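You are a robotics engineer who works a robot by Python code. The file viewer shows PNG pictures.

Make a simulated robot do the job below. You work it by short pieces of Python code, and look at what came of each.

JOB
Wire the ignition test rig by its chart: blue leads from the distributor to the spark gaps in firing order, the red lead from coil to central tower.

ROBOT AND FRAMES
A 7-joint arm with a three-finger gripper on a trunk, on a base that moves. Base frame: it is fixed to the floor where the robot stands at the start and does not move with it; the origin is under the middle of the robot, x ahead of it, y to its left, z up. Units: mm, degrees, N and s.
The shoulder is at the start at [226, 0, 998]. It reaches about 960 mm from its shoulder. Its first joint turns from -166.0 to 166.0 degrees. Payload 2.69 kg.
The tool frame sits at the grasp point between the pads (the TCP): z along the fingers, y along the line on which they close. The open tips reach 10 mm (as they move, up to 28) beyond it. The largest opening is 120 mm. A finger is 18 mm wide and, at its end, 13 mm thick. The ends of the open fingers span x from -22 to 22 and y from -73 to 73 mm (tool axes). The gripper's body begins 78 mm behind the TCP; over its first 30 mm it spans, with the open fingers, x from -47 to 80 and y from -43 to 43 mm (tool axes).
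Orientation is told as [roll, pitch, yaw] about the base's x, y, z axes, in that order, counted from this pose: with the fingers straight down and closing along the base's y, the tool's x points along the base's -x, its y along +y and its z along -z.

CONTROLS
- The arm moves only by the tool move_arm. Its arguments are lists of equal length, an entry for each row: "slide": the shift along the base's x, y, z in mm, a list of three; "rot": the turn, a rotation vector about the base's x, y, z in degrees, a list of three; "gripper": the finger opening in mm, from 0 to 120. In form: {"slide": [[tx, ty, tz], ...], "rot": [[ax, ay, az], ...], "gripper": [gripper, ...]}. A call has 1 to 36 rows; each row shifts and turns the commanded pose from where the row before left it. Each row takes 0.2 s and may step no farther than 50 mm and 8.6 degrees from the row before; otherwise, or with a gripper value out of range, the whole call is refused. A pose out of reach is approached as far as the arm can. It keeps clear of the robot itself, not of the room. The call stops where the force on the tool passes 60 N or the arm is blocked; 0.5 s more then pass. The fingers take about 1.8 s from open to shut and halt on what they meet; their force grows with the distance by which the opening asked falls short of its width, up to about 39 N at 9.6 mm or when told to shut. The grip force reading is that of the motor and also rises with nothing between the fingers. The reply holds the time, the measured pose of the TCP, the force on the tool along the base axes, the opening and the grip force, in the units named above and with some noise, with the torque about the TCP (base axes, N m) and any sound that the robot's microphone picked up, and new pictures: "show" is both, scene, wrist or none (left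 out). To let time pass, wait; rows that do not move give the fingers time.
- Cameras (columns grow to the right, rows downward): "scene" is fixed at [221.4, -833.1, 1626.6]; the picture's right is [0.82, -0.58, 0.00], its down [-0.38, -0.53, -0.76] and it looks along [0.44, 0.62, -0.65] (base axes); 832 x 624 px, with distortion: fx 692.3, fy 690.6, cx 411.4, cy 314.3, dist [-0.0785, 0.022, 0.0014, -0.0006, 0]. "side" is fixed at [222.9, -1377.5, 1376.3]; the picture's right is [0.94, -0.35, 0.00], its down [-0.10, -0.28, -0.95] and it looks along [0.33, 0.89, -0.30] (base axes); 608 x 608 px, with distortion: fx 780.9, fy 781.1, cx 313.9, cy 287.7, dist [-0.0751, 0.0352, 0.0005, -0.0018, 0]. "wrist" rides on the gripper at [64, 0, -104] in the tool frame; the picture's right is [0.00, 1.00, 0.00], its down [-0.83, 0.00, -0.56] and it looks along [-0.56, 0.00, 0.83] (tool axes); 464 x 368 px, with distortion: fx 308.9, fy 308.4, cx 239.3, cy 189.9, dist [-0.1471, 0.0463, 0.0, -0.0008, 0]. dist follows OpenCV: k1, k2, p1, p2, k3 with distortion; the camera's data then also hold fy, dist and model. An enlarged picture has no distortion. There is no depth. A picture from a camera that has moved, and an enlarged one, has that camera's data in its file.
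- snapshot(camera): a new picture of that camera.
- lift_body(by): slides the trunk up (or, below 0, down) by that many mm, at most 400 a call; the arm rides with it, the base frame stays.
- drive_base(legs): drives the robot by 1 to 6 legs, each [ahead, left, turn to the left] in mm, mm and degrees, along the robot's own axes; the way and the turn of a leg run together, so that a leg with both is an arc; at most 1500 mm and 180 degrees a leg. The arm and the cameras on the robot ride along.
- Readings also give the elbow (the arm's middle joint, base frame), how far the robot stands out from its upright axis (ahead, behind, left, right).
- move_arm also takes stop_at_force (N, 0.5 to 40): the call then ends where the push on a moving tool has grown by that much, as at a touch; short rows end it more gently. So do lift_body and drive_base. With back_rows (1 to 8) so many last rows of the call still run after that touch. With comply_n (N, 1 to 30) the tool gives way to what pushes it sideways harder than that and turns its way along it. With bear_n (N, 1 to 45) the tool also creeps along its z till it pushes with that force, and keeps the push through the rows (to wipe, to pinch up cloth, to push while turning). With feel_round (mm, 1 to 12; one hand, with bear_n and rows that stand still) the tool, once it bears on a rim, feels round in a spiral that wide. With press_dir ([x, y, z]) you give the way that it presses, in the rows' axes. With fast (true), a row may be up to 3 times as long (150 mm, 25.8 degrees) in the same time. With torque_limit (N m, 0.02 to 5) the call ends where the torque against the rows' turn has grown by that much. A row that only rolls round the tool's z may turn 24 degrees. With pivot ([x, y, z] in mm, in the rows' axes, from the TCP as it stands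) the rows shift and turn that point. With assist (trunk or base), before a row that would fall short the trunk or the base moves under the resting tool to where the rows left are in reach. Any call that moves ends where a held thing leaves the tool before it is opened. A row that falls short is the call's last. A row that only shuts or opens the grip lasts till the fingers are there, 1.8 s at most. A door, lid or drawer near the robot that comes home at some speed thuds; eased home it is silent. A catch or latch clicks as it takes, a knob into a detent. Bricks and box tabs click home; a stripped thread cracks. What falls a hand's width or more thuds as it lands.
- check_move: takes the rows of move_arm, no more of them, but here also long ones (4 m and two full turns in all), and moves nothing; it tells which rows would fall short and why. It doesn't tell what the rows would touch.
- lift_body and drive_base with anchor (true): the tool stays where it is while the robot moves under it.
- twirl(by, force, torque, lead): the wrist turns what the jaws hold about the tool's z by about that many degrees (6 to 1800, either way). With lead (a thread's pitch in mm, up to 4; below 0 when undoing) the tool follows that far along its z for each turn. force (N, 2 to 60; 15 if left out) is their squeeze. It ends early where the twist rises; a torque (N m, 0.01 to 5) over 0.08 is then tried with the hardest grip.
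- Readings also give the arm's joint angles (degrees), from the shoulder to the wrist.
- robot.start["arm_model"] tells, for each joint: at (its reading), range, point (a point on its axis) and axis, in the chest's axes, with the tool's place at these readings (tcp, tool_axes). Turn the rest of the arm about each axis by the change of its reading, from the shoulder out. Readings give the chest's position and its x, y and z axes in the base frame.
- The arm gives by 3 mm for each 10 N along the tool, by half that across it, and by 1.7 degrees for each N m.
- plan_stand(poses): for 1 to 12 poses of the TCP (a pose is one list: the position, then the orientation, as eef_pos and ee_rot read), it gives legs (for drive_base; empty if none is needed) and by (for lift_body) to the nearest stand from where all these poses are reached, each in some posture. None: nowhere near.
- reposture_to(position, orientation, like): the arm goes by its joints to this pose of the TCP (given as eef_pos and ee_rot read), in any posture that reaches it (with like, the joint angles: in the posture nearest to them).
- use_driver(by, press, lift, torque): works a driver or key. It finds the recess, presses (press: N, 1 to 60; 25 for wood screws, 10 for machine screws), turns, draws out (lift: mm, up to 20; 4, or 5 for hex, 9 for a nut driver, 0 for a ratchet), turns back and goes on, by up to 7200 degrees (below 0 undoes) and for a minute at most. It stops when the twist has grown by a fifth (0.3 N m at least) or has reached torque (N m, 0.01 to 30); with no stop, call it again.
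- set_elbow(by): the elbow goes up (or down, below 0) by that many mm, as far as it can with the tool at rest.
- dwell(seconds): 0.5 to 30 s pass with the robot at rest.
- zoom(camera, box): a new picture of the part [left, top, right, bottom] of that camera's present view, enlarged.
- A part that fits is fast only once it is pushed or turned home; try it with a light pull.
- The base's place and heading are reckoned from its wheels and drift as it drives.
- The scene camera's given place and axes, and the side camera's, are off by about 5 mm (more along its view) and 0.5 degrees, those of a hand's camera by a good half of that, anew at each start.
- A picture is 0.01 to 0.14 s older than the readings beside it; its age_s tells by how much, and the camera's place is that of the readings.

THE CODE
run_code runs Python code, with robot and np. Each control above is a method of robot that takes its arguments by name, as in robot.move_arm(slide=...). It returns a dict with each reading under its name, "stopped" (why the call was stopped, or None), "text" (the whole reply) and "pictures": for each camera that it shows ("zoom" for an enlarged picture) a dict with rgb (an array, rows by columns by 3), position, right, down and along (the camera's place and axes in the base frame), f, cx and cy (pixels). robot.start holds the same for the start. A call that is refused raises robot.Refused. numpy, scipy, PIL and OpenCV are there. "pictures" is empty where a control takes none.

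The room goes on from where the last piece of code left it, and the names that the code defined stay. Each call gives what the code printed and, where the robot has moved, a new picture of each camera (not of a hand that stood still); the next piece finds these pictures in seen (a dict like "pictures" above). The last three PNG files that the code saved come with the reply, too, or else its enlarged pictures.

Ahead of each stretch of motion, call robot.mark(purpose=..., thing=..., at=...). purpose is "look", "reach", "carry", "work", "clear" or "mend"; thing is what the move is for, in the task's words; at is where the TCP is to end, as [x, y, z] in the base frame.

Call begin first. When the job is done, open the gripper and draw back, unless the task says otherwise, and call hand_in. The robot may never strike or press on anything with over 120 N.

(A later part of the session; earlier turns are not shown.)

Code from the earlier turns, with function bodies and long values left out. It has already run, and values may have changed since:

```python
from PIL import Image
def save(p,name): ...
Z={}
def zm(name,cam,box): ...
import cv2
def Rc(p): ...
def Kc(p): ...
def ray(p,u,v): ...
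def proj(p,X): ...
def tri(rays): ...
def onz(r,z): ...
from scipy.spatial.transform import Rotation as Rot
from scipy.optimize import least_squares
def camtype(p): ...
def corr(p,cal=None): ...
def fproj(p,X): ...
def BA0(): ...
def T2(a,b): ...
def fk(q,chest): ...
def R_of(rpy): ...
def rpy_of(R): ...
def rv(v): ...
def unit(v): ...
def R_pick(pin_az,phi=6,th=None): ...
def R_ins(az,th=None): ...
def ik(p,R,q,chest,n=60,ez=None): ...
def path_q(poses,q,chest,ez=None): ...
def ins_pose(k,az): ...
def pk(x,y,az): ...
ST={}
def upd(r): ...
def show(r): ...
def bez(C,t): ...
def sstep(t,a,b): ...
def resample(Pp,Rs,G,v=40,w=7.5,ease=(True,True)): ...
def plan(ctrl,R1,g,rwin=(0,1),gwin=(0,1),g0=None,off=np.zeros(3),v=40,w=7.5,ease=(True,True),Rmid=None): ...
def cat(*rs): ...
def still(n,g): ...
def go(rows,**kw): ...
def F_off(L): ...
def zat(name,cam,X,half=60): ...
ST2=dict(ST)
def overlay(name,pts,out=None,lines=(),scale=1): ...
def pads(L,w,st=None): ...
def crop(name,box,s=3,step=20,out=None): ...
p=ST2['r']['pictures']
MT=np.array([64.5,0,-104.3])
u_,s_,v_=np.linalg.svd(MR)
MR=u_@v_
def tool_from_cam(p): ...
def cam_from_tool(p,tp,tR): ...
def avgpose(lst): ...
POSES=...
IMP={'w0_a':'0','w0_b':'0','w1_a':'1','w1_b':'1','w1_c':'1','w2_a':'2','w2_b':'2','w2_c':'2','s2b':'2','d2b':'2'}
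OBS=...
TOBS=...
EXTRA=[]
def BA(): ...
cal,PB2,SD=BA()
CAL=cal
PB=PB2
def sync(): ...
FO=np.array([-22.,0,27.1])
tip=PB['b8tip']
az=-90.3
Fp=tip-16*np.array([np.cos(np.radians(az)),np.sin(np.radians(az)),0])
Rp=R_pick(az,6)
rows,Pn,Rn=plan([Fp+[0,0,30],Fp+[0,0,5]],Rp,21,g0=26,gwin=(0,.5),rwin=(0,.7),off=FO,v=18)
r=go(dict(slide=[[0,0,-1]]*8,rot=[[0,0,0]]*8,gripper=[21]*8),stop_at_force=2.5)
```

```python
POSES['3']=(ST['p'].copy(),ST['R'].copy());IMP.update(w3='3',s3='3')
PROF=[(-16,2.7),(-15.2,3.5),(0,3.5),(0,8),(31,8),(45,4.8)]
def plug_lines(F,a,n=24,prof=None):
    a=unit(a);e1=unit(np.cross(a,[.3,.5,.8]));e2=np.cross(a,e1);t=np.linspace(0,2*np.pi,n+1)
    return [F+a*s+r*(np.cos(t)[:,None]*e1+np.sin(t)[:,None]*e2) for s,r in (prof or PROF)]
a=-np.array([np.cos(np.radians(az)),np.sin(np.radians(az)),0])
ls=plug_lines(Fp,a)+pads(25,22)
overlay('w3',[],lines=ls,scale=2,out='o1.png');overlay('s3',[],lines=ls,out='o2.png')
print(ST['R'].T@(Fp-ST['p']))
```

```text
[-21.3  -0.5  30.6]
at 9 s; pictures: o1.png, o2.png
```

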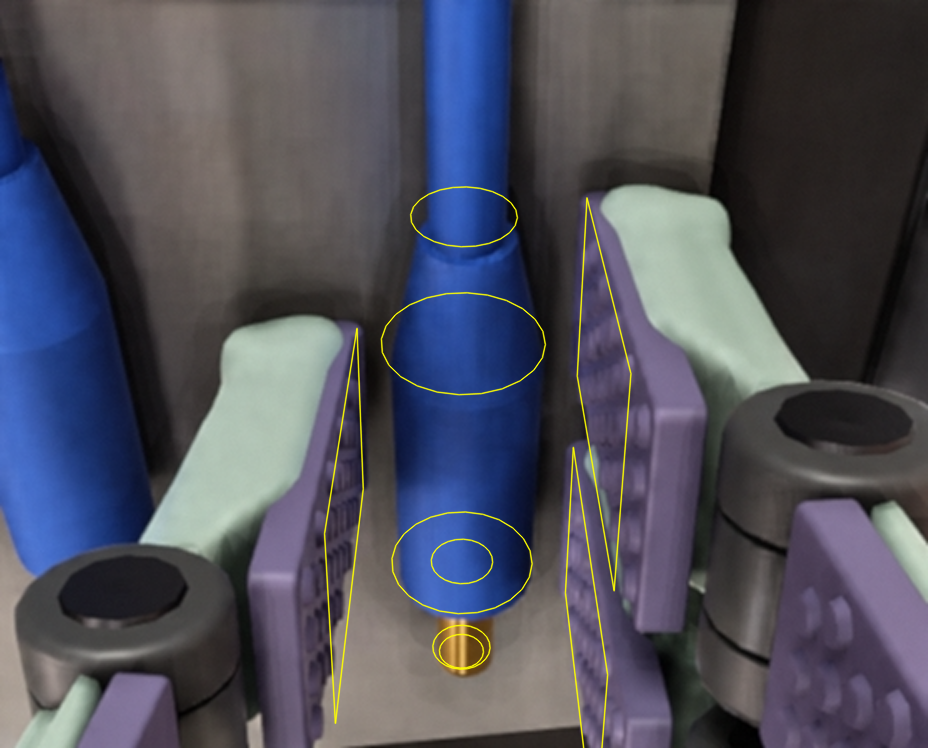

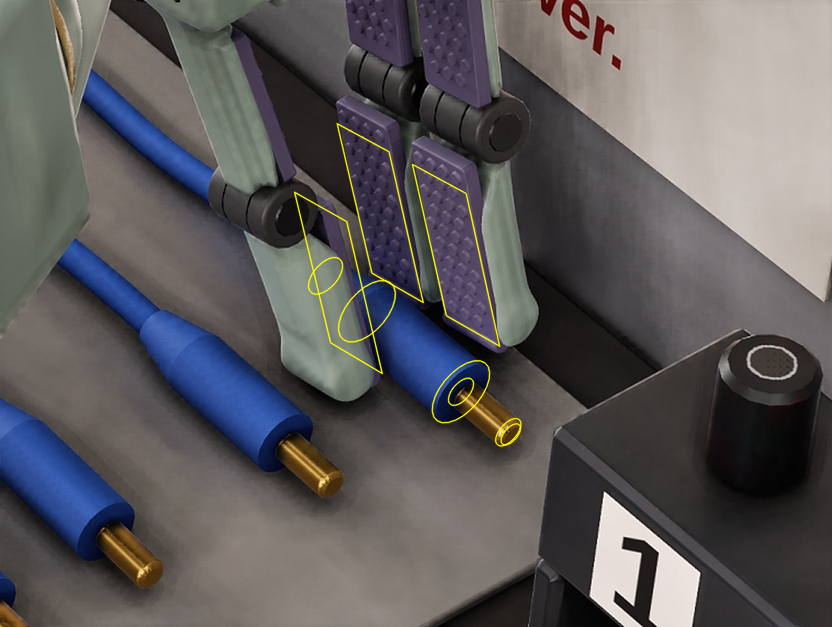

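```python
PROF=[(-16,2.6),(-15.2,3.4),(0,3.4),(0,7.5),(30,7.5),(44,4.5)]
r=go(dict(slide=[[0,0,-1.5],[0,0,0],[0,0,0]],rot=[[0,0,0]]*3,gripper=[0,0,0]))
sync();print(ST['p'])
zm('w4','wrist',[180,80,300,220]);zat('s4','scene',Fp+[0,15,10],half=40)
```

```text
t 10.0 stop None p [816.7, -213.3, 854.3] rpy [6.6, -14.5, -92.2] F [1.6, -0.1, 3.5] T [0.04, -0.09, -0.01] open 14.8 25.0 q [38.0, 101.0, -90.0, 79.0, -95.0, 96.0, -49.0] elb [494.9, -361.0, 1064.6]
   ['mean force: [0.91, -0.52, 1.97]', "joints allow a turn about the tool's z of: [220.0, -120.0]"]
[ 816.4 -213.6  853.8]
w4 (374, 464, 3) 806.3 229.8 294.5
at 10 s; pictures: scene, wrist, side, w4.png, s4.png
```

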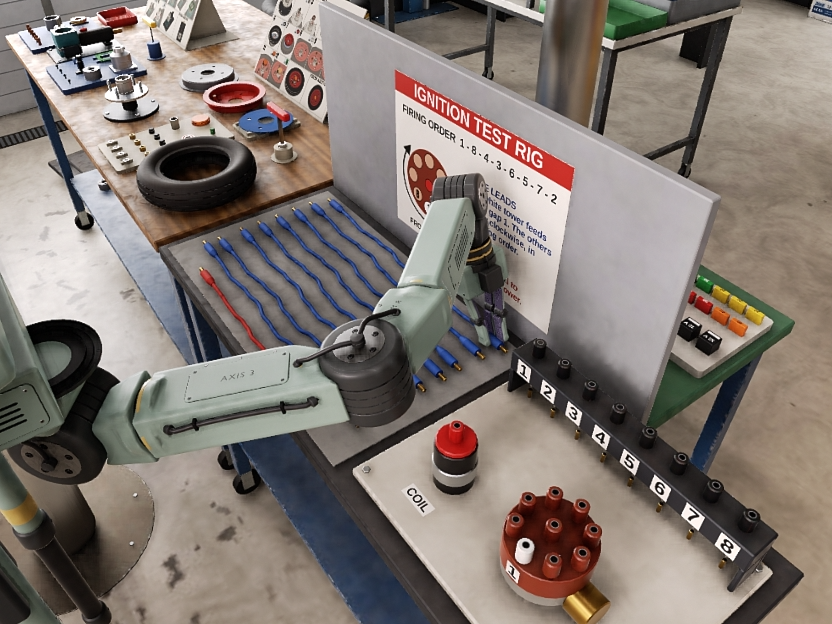

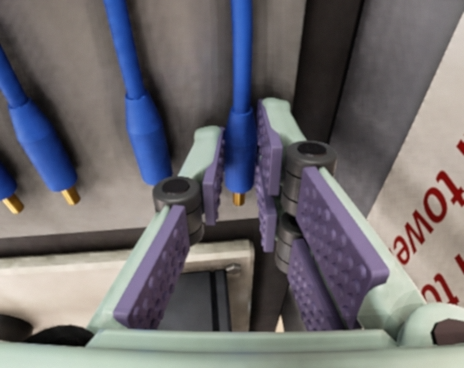

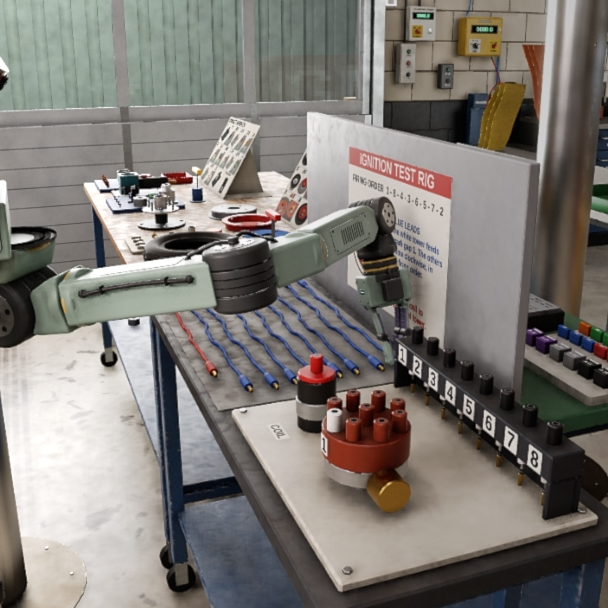

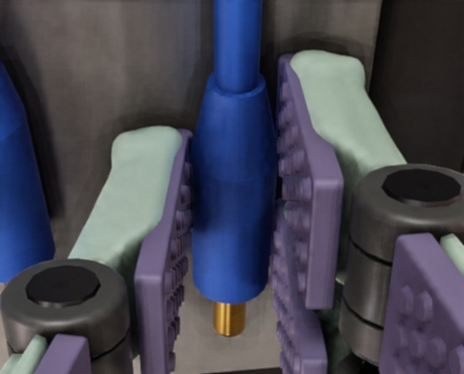

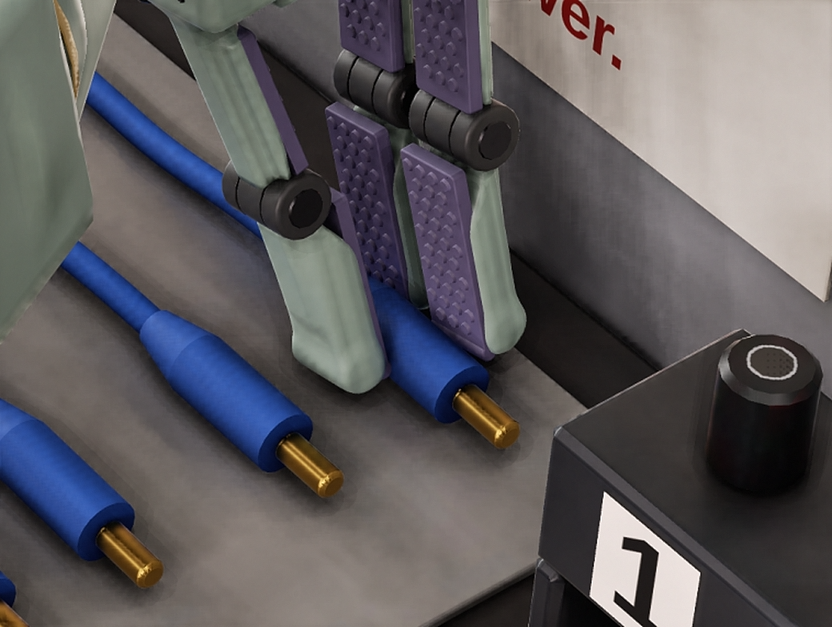

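```python
FO=np.array([-21.3,0,30.4])
def Fnow(): return ST['p']+ST['R']@FO
G=PB['G1'];Ri=R_ins(0)
rows,Pn,Rn=plan([Fnow()+[0,0,110],[800,-290,1060],G+[0,0,95],G+[0,0,30]],Ri,0,rwin=(0.05,.9),off=FO,v=30,w=7)
print(len(rows['slide']),Pn[-1]);print(robot.check_move(**rows)['text'])
print((Pn+Rn.apply(FO)).round(0)[::2])
robot.mark(purpose='carry',thing='blue lead to spark gap 1',at=(Pn[-1]-[0,0,30]).tolist())
n=7
r=go({k:v[:n] for k,v in rows.items()});rest={k:v[n:] for k,v in rows.items()}
sync();zm('w5','wrist',[180,80,300,220]);zat('s5','scene',Fnow(),half=40);zat('d5','side',Fnow(),half=40)
```

```text
22 [ 758.8 -355.2 1003.5]
every row is in reach
[[ 819. -242.  830.]
 [ 818. -243.  861.]
 [ 815. -252.  916.]
 [ 811. -264.  952.]
 [ 807. -275.  976.]
 [ 804. -286.  994.]
 [ 800. -297. 1007.]
 [ 796. -309. 1016.]
 [ 792. -322. 1021.]
 [ 788. -336. 1018.]
 [ 783. -353.  991.]
 [ 783. -355.  975.]]
t 11.9 stop None p [805.9, -246.8, 995.8] rpy [19.7, 7.2, -110.1] F [0.2, 0.3, -0.3] T [-0.01, 0.02, 0.0] open 14.8 38.8 q [53.0, 105.0, -74.0, 86.0, -88.0, 90.0, -33.0] elb [428.6, -426.9, 1101.5]
   ["joints allow a turn about the tool's z of: [210.0, -130.0]"]
w5 (374, 464, 3) 806.3 229.8 294.5
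at 12 s; pictures: scene, wrist, side, w5.png, s5.png, d5.png
```

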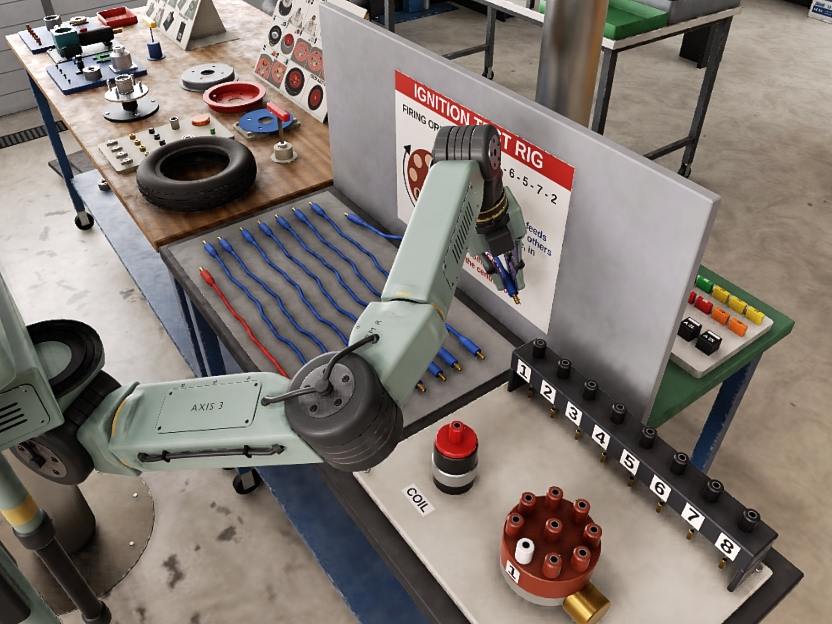

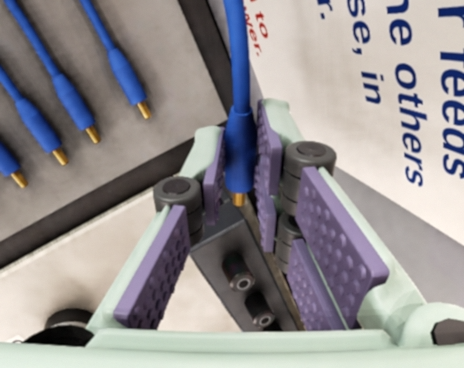

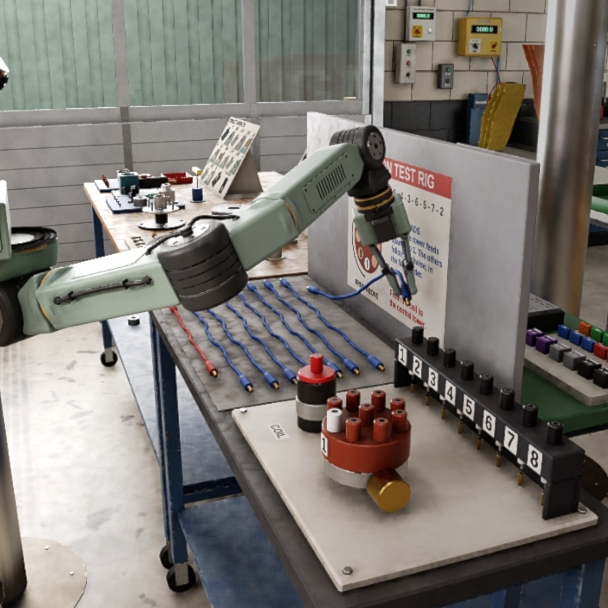

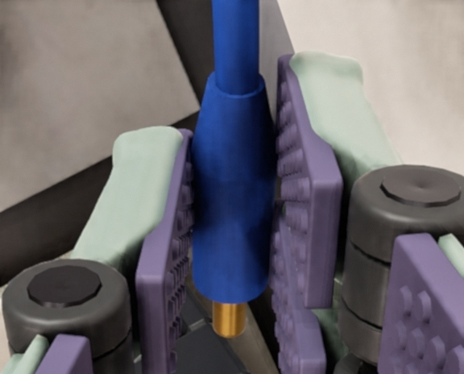

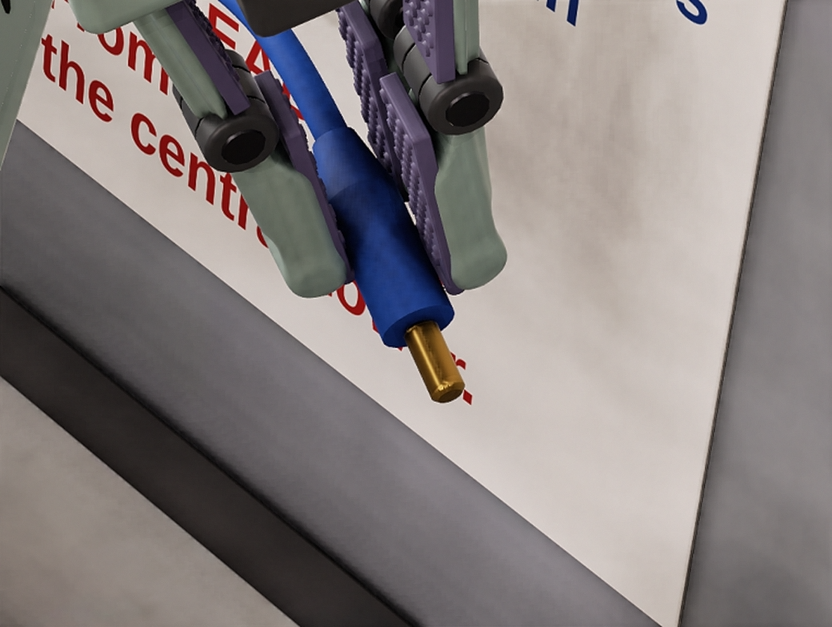

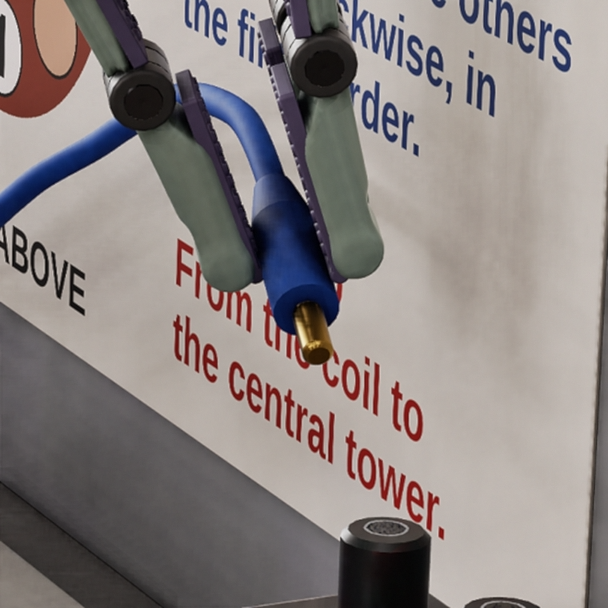

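```python
from scipy.ndimage import map_coordinates,gaussian_filter
from scipy.spatial import ConvexHull
def sig(x): return 1/(1+np.exp(-np.clip(x,-30,30)))
def scores(rgb,col):
    I=gaussian_filter(np.asarray(rgb,float),(.6,.6,0));R,G_,B=I[...,0],I[...,1],I[...,2];S=R+G_+B+12
    if col=='b': body=sig(((B-R)/S-.21)/.04)*sig(((G_-R)/S-.03)/.02)
    else: body=sig(((R-G_)/S-.27)/.04)*sig((.07-(G_-B)/S)/.015)
    pin=sig(((G_-B)/S-.095)/.02)*sig(((R-G_)/S-.02)/.015)
    return body,pin
def axis_of(a0,ang):
    e1=unit(np.cross(a0,[.31,.52,.79]));e2=np.cross(a0,e1);a=unit(a0+np.radians(ang[0])*e1+np.radians(ang[1])*e2)
    e1=unit(e1-a*(a@e1));return a,e1,np.cross(a,e1)
def mpts(F,fr,M): a,e1,e2=fr;return F+M[:,:1]*a+M[:,1:2]*e1+M[:,2:]*e2
tt=np.linspace(0,2*np.pi,72,endpoint=False)
def ringM(prof): return np.vstack([np.c_[np.full(72,s),r*np.cos(tt),r*np.sin(tt)] for s,r in prof])
def sil(p,F,fr,prof,step=2.5):
    M=ringM(prof);uv=fproj(p,mpts(F,fr,M));h=ConvexHull(uv).vertices;out=[];ns=[];acc=0
    for i,j in zip(h,np.roll(h,-1)):
        d=uv[j]-uv[i];l=np.linalg.norm(d);n=np.array([d[1],-d[0]])/l
        while acc<l: out.append(M[i]+(M[j]-M[i])*acc/l);ns.append(n);acc+=step
        acc-=l
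    return np.array(out),np.array(ns),uv[h].astype(np.float32)
def edges(p,sc,F,fr,rng,usepin=True):
    Mb,nb,hb=sil(p,F,fr,PROF[3:]);Mp,np_,hp=sil(p,F,fr,PROF[:3],1.5);res=[]
    for M,n,im,other,isb in[(Mb,nb,sc[0],hp,1),(Mp,np_,sc[1],hb,0)][:2 if usepin else 1]:
        uv=fproj(p,mpts(F,fr,M));ds=np.arange(-rng-4,rng+4.01,.5)
        for m,q,nn in zip(M,uv,n):
            if isb and m[0]>43: continue
            if cv2.pointPolygonTest(other,(float(q[0]),float(q[1])),True)>-2: continue
            pp=q+ds[:,None]*nn
            if pp.min()<0 or pp[:,0].max()>im.shape[1]-1 or pp[:,1].max()>im.shape[0]-1: continue
            v=map_coordinates(im,[pp[:,1],pp[:,0]],order=1);c=np.r_[0,np.cumsum(v)];k=7
            ii=np.arange(k,len(v)-k);st=(c[ii]-c[ii-k]-(c[ii+k]-c[ii]))/k
            j=np.argmax(st-.15*np.abs(ds[ii])/rng)
            if st[j]<.45: continue
            w=v[ii[j]-k:ii[j]+k];hi,lo=w[:3].mean(),w[-3:].mean()
            if hi-lo<.4: continue
            d=ds[ii[j]-k]-.25+.5*np.clip((w-lo)/(hi-lo),0,1).sum()
            res.append((m,nn,q+d*nn))
    return res
def fitplug(ims,F0,a0,col='b',prior=None,rngs=(12,8,5,3,3),usepin=True,wts=None,draw=True,tag='fit'):
    cams=[corr(Z[k]) if isinstance(k,str) else k for k in ims];scs=[scores(c['rgb'],col) for c in cams]
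    a0=unit(a0);x=np.zeros(5);wts=wts or [1]*len(cams)
    for rng in rngs:
        fr=axis_of(a0,x[3:]);E=[edges(c,s,F0+x[:3],fr,rng,usepin) for c,s in zip(cams,scs)]
        E=[tuple(np.array(v) for v in zip(*e)) if e else None for e in E]
        def res(x):
            fr=axis_of(a0,x[3:]);r=[]
            for c,e,w in zip(cams,E,wts):
                if e is not None: r.append(w*((fproj(c,mpts(F0+x[:3],fr,e[0]))-e[2])*e[1]).sum(1))
            return np.concatenate(r) if r else np.zeros(0)
        sc_=max(.7,rng/4)
        def res2(x):
            r=res(x);r=np.sign(r)*sc_*np.sqrt(np.log1p((r/sc_)**2))
            return np.r_[r,x/[3,3,3,3,3] if prior is None else prior(F0+x[:3],axis_of(a0,x[3:])[0])]
        x=least_squares(res2,x).x
    F=F0+x[:3];fr=axis_of(a0,x[3:]);r=res(x)
    info=dict(n=[0 if e is None else len(e[0]) for e in E],med=round(float(np.median(np.abs(r))),2) if len(r) else None)
    if draw:
        tiles=[]
        for c in cams:
            uv=fproj(c,np.array([F-16*fr[0],F+44*fr[0]]));m=uv.mean(0);s=2
            Mx=np.array([[s,0,240-s*m[0]],[0,s,300-s*m[1]]]);im=cv2.warpAffine(np.asarray(c['rgb']).astype(np.uint8),Mx,(480,600),flags=cv2.INTER_CUBIC)
            for pr in(PROF[3:],PROF[:3]):
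                h=sil(c,F,fr,pr)[2];cv2.polylines(im,[((h*s+Mx[:,2])*16).astype(np.int32)],True,(0,255,0),1,cv2.LINE_AA,4)
            tiles.append(im)
        Image.fromarray(np.hstack(tiles)).save(tag+'.png')
    return F,fr[0],info
AO=np.array([np.cos(np.radians(15)),0,-np.sin(np.radians(15))])
def intool(F,a): 
    at=ST['R'].T@a;return ST['R'].T@(F-ST['p']),'tilt %.1f side %.1f'%(np.degrees(np.arctan2(-at[2],at[0])),np.degrees(np.arcsin(at[1])))
for ims in[['w5'],['s5','d5'],['s5','d5','w5']]:
    F,a,info=fitplug(ims,Fnow(),ST['R']@AO);print(ims,intool(F,a),info)
r=go(rest)
sync();zm('w6','wrist',[170,95,310,255]);zat('s6','scene',Fnow(),half=40);zat('d6','side',Fnow(),half=40)
for ims in[['w6'],['s6','d6','w6'],['s6','d6']]:
    F,a,info=fitplug(ims,Fnow(),ST['R']@AO,tag='fit2');print(ims,intool(F,a),info,F-16*a-G,a*57.3)
save(Z['w6'],'w6.png')
```

```text
['w5'] (array([-25.4,  -0.6,  32.1]), 'tilt 12.5 side 0.6') {'n': [215], 'med': 0.47}
['s5', 'd5'] (array([-23.3,  -0.8,  30.6]), 'tilt 10.0 side 1.3') {'n': [234, 126], 'med': 0.77}
['s5', 'd5', 'w5'] (array([-23.7,  -0.8,  29.8]), 'tilt 12.4 side 1.1') {'n': [245, 131, 219], 'med': 1.14}
t 15.6 stop None p [759.0, -352.4, 1002.8] rpy [-0.8, 74.7, 179.2] F [-0.1, -0.1, 0.0] T [-0.07, 0.04, -0.03] open 14.8 38.9 q [85.0, 69.0, -66.0, 126.0, -136.0, 57.0, 36.0] elb [258.6, -507.5, 880.6]
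   ["joints allow a turn about the tool's z of: [200.0, -130.0]"]
w6 (374, 464, 3) 706.9 230.1 222.4
['w6'] (array([-25.6,   0.5,  32.9]), 'tilt 12.2 side 0.4') {'n': [179], 'med': 0.39} [-0.   1.7  8.4] [ 3.2 -0.4 57.2]
['s6', 'd6', 'w6'] (array([-23.2,   0.6,  30. ]), 'tilt 14.1 side 0.7') {'n': [23, 109, 177], 'med': 0.97} [-1.8  1.7 11.4] [ 1.3 -0.7 57.3]
['s6', 'd6'] (array([-23.8,  -1.2,  31.1]), 'tilt 16.5 side 4.4') {'n': [14, 108], 'med': 0.65} [-0.1  4.4 10.6] [-1.1 -4.4 57.1]
at 16 s; pictures: scene, wrist, side, d6.png, fit2.png, w6.png
```

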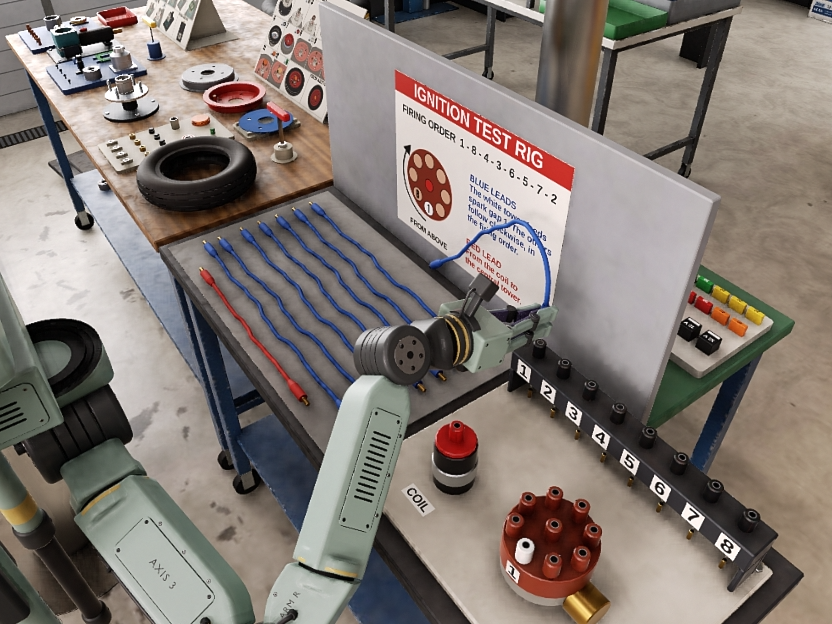

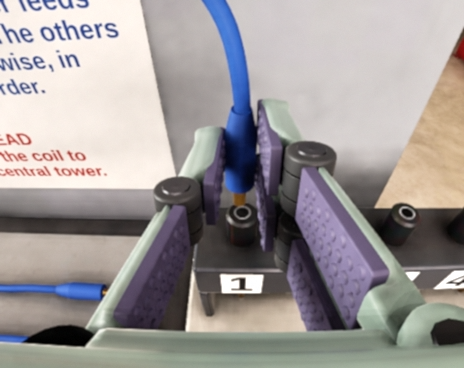

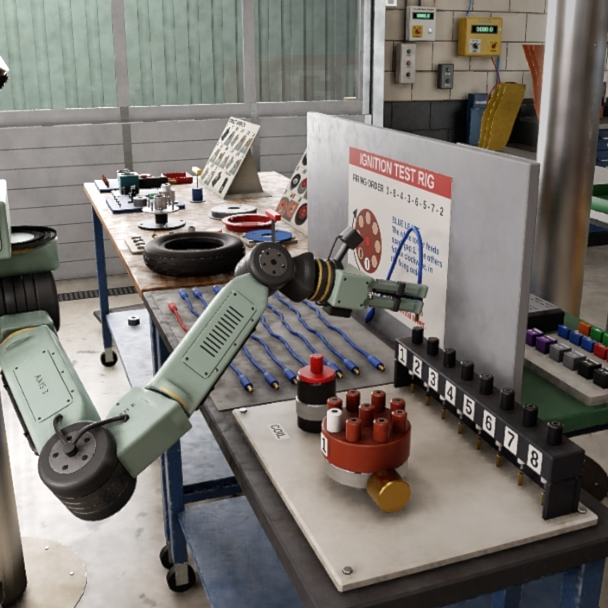

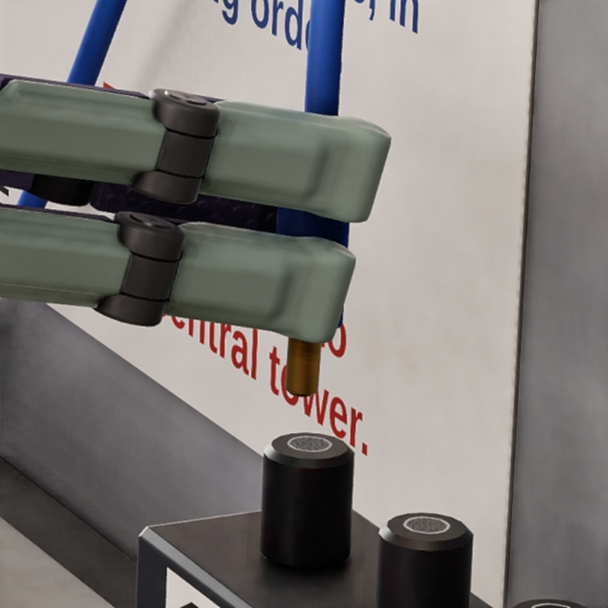

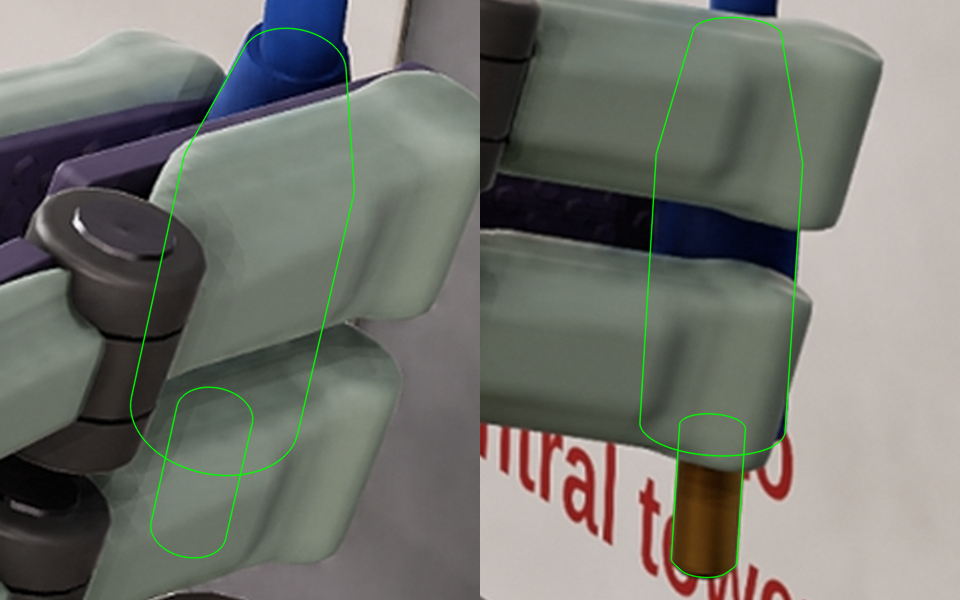

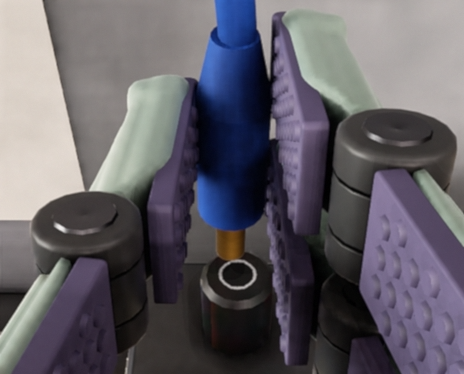

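```python
def findring(c,S,rng=16,rad=4.2,dark=False):
    I=gaussian_filter(np.asarray(c['rgb'],float).min(2),.6);best=None
    cir=lambda r:fproj(c,S+r*np.c_[np.cos(tt),np.sin(tt),0*tt])
    def val(uv,sh): 
        q=uv[None]+sh[:,None];return map_coordinates(I,[q[...,1],q[...,0]],order=1,mode='nearest')
    c0=np.zeros(2)
    for R_,st in[(rng,1),(1.2,.15)]:
        g=np.arange(-R_,R_+.01,st);sh=c0+np.stack(np.meshgrid(g,g),-1).reshape(-1,2)
        if dark: sc=np.clip(val(cir(4.7),sh)-val(cir(3.2),sh),-150,150).mean(1)
        else: sc=np.clip(val(cir(rad),sh)-np.maximum(val(cir(rad-1.2),sh),val(cir(rad+1.2),sh)),-30,150).mean(1)
        c0=sh[sc.argmax()]
    return fproj(c,S)[0]+c0,c0,sc.max()
def reg(name,S,**kw):
    "shift a camera so that it sees the socket where it is known to be"
    c=corr(Z[name]);uv,sh,sc=findring(c,S,**kw);o,d=ray(c,*uv);e=(S-o)-d*((S-o)@d)
    c['position']=c['position']+e;return c,uv,e,sc
def fitsock(tag,S,col='b',dark=False,use_scene=False):
    cw,uv,e,sc=reg('w'+tag,S,dark=dark);print('wrist ring',uv,'shift',e,round(sc))
    cd,uv2,e2,sc2=reg('d'+tag,S,rng=5,dark=dark);print('side ring',uv2,'shift',e2,round(sc2))
    if sc2<8: cd=corr(Z['d'+tag])
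    F,a,info=fitplug([cw],Fnow(),ST['R']@AO,col,draw=False);print('wrist only',intool(F,a),F-16*a-S,a*57.3,info)
    F,a,info=fitplug([cw,cd]+(['s'+tag] if use_scene else []),F,a,col,rngs=(12,8,5,3,3),wts=[.7,1,1]);print('both',intool(F,a),'tip-socket',F-16*a-S,'lean',a*57.3,info)
    return F,a
F,a=fitsock('6',G)
```

```text
wrist ring [237.2 273.8] shift [0.4 0.3 0.3] 102
side ring [309.2 443.5] shift [ 0.  -0.1 -0.2] 43
wrist only (array([-25.2,   0.2,  33.2]), 'tilt 12.2 side 0.4') [0.3 2.  8.7] [ 3.1 -0.4 57.2] {'n': [176], 'med': 0.41}
both (array([-23.4,   0.2,  30.3]), 'tilt 14.3 side 0.3') tip-socket [-1.4  1.9 11.1] lean [ 1.  -0.3 57.3] {'n': [178, 109], 'med': 0.55}
at 16 s; pictures: fit.png
```

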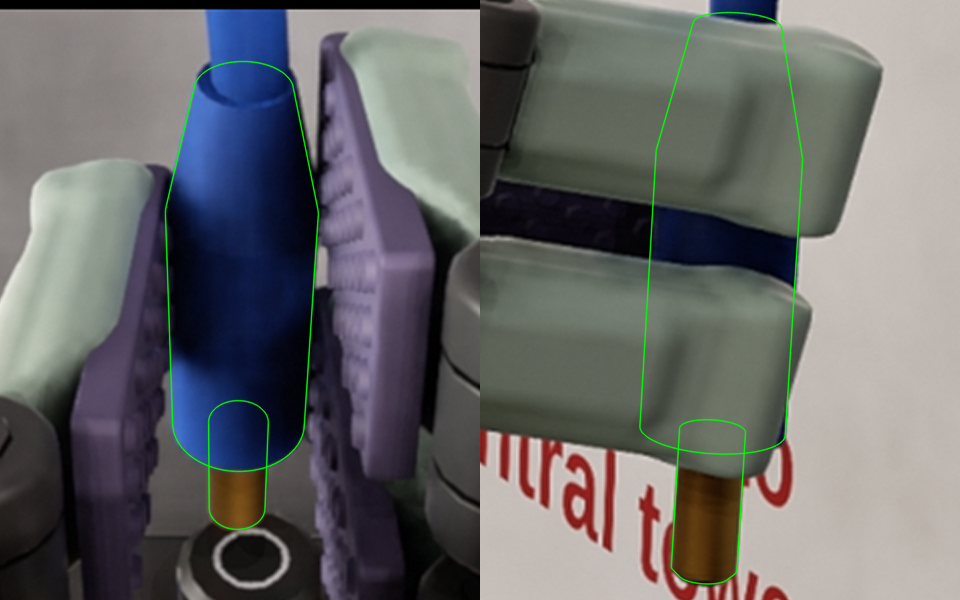

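```python
def align_rows(F,a,S,h=2.,n=3,g=0,rotfrac=1.):
    tip=F-16*a;w=np.cross(a,[0,0,1.])*rotfrac;tgt=S+[0,0,h]
    dR=Rot.from_rotvec(w).as_matrix();d=tgt+dR@(ST['p']-tip)-ST['p']
    fx=np.diff(np.r_[0,[.55,.9,1][:n]]);fz=np.diff([0,.35,.75,1])
    return dict(slide=[[d[0]*u,d[1]*u,d[2]*v] for u,v in zip(fx,fz)],rot=[(np.degrees(w)*u).tolist() for u in fx],gripper=[g]*3)
def down(steps,g=0): return dict(slide=[[0,0,-s] for s in steps],rot=[[0,0,0]]*len(steps),gripper=[g]*len(steps))
FO=ST['R'].T@(F-ST['p']);AOh=ST['R'].T@a
robot.mark(purpose='work',thing='blue lead into spark gap 1',at=(ST['p']+G-F).tolist())
r=go(cat(align_rows(F,a,G),down([2]*5)),stop_at_force=6)
sync();print('F-G',Fnow()-G)
zm('w7','wrist',[170,95,310,255]);zat('d7','side',Fnow(),half=40)
```

```text
t 18.0 stop None p [758.8, -356.1, 985.1] rpy [0.5, 76.1, -179.4] F [1.7, -0.4, 3.9] T [-0.03, -0.13, -0.03] open 14.8 38.9 q [86.0, 66.0, -69.0, 127.0, -140.0, 55.0, 35.0] elb [252.0, -499.1, 861.9]
   ["joints allow a turn about the tool's z of: [200.0, -270.0]"]
F-G [ 0.1 -1.   9.6]
w7 (374, 464, 3) 706.9 230.1 222.4
at 18 s; pictures: scene, wrist, side, w7.png, d7.png
```

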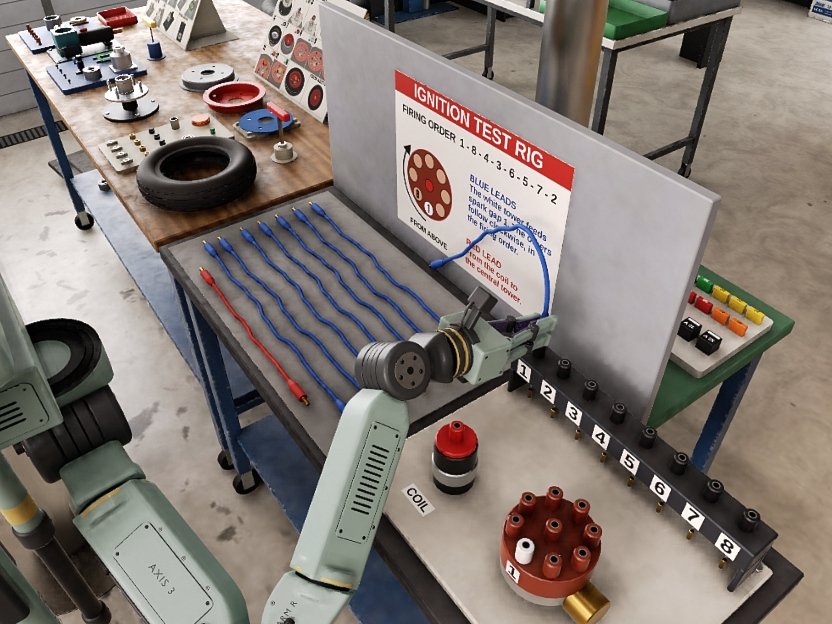

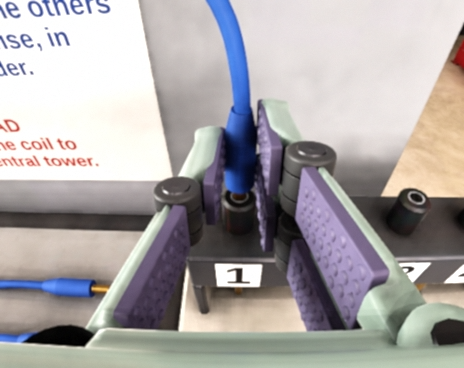

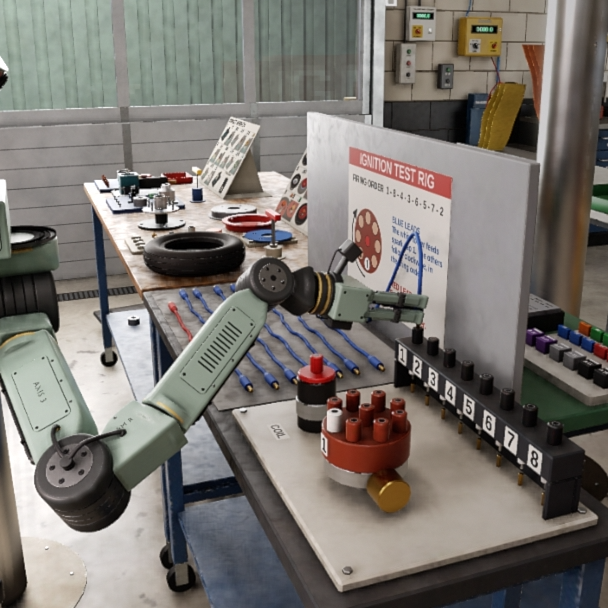

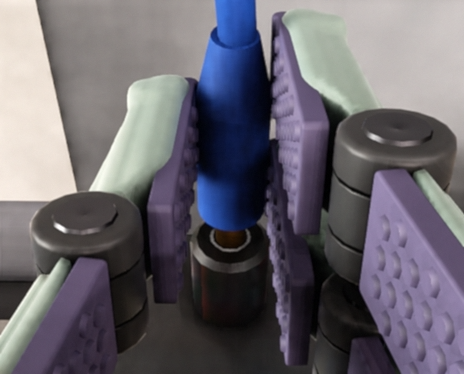

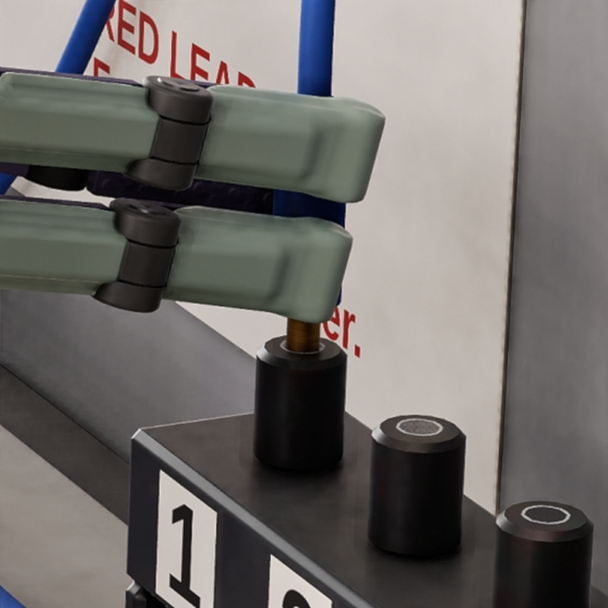

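```python
r=go(down([2,2,2,2,1.5,1.5,1.5,1,1,1]),stop_at_force=18)
sync();print('F-G',Fnow()-G)
zm('w7','wrist',[170,95,310,255]);zat('d7','side',Fnow(),half=40)
```

```text
t 20.3 stop None p [757.7, -354.9, 973.4] rpy [0.9, 77.0, -178.8] F [1.6, 1.3, 13.7] T [-0.03, -0.33, 0.01] open 14.8 39.5 q [87.0, 64.0, -70.0, 127.0, -142.0, 54.0, 35.0] elb [244.1, -496.0, 849.2]
   ["joints allow a turn about the tool's z of: [180.0, -260.0]", 'heard: snap']
F-G [-0.5 -0.6 -1.4]
w7 (374, 464, 3) 706.9 230.1 222.4
at 20 s; pictures: scene, wrist, side, w7.png, d7.png
```

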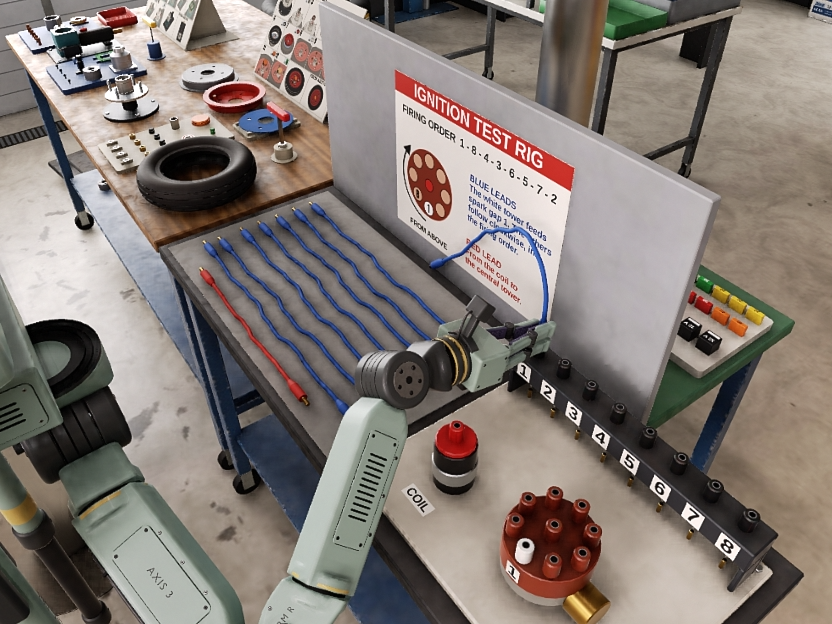

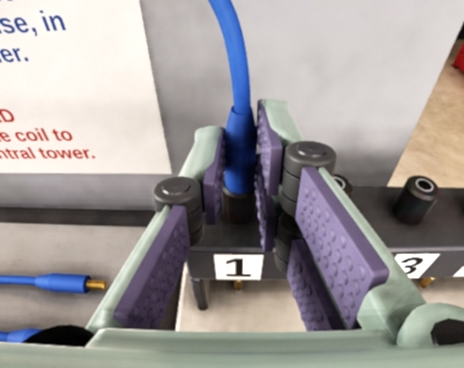

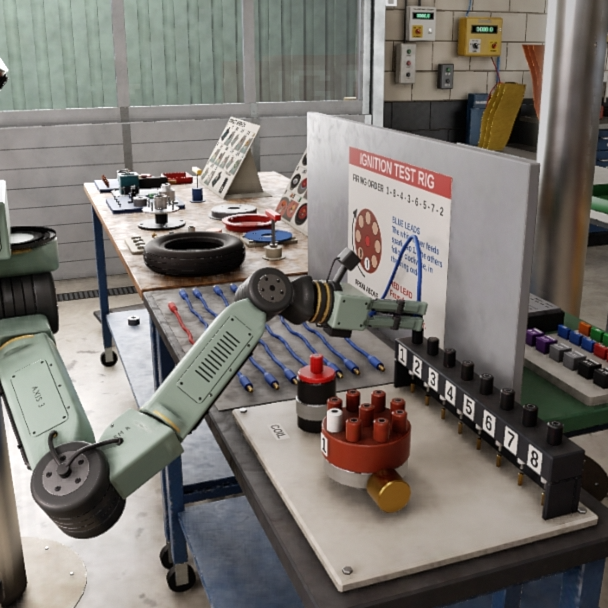

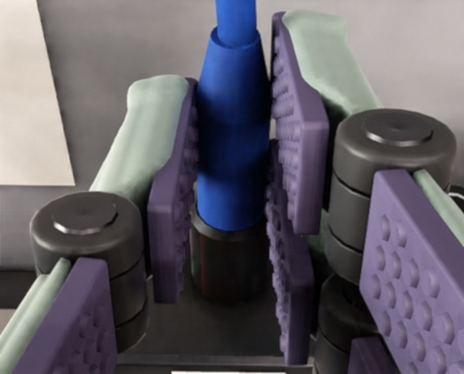

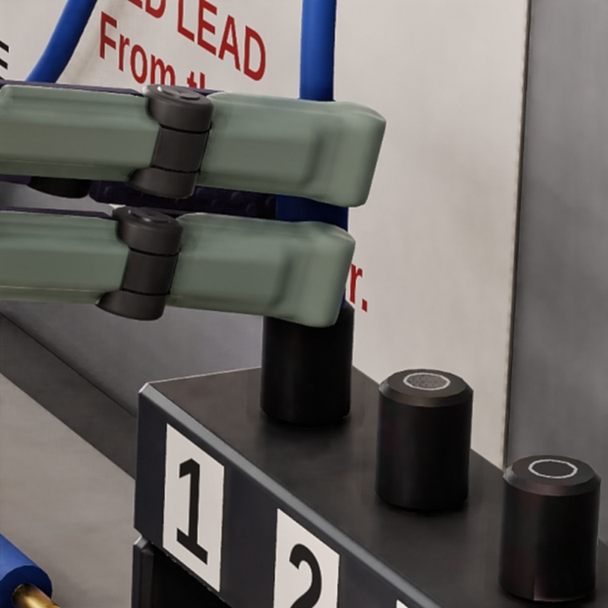

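```python
r=go(cat(down([-2.5,-2,-1.3]),still(3,0)))
sync();print('F-G',Fnow()-G)
zat('d7','side',Fnow(),half=40)
```

```text
t 21.6 stop None p [759.0, -355.2, 974.6] rpy [0.6, 75.9, -179.2] F [-0.2, 0.2, 2.5] T [-0.01, -0.08, 0.03] open 14.8 39.0 q [86.0, 65.0, -70.0, 127.0, -140.0, 54.0, 35.0] elb [248.7, -500.6, 855.7]
   ['mean force: [-0.46, 1.2, 3.35]', "joints allow a turn about the tool's z of: [180.0, -270.0]"]
F-G [ 0.5 -0.3 -0.3]
at 22 s; pictures: scene, wrist, side, d7.png
```

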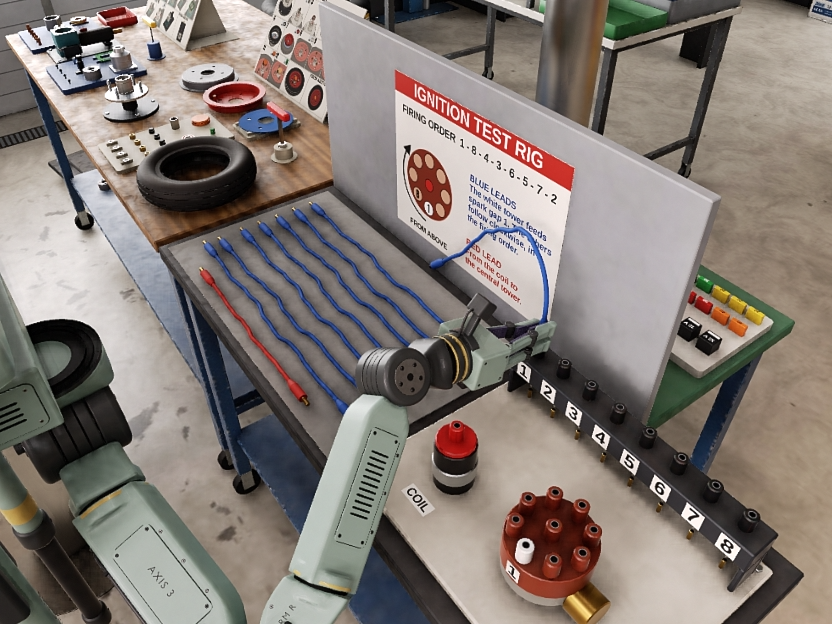

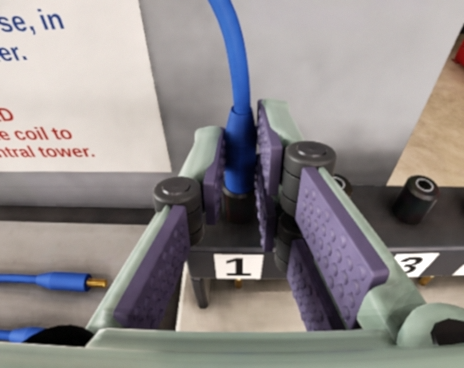

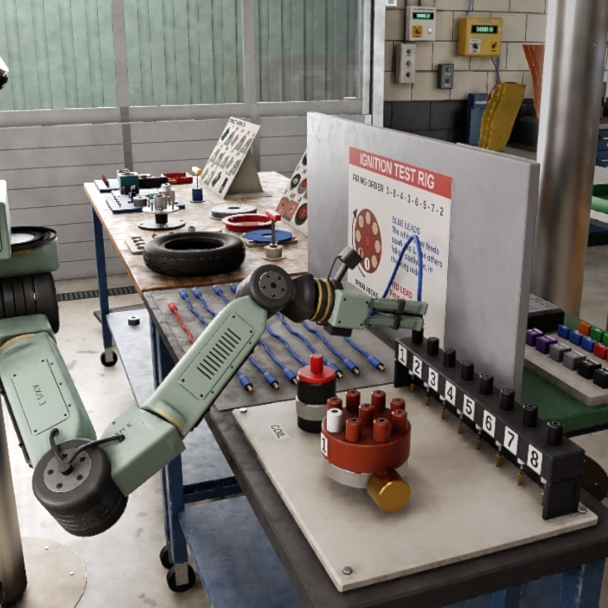

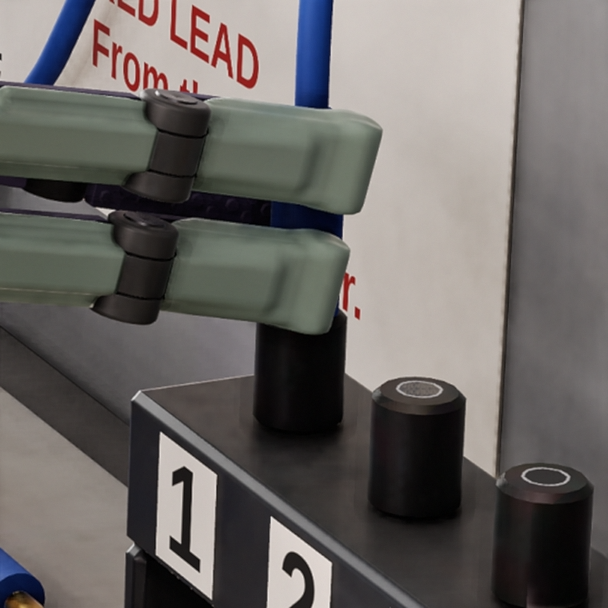

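```python
r=go(cat(down([-2.2,-1.8]),still(3,0)))
sync();print('F-G',Fnow()-G)
zat('d7','side',Fnow(),half=40)
```

```text
t 22.7 stop None p [758.7, -355.9, 974.6] rpy [0.0, 75.1, -179.8] F [-2.0, 1.9, -4.8] T [-0.04, 0.2, 0.02] open 14.8 39.0 q [86.0, 66.0, -70.0, 127.0, -140.0, 55.0, 35.0] elb [249.7, -500.9, 858.1]
   ['mean force: [-2.88, 1.0, -5.2]', "joints allow a turn about the tool's z of: [200.0, -270.0]"]
F-G [-0.2 -0.9 -0.5]
at 23 s; pictures: scene, wrist, side, d7.png
```

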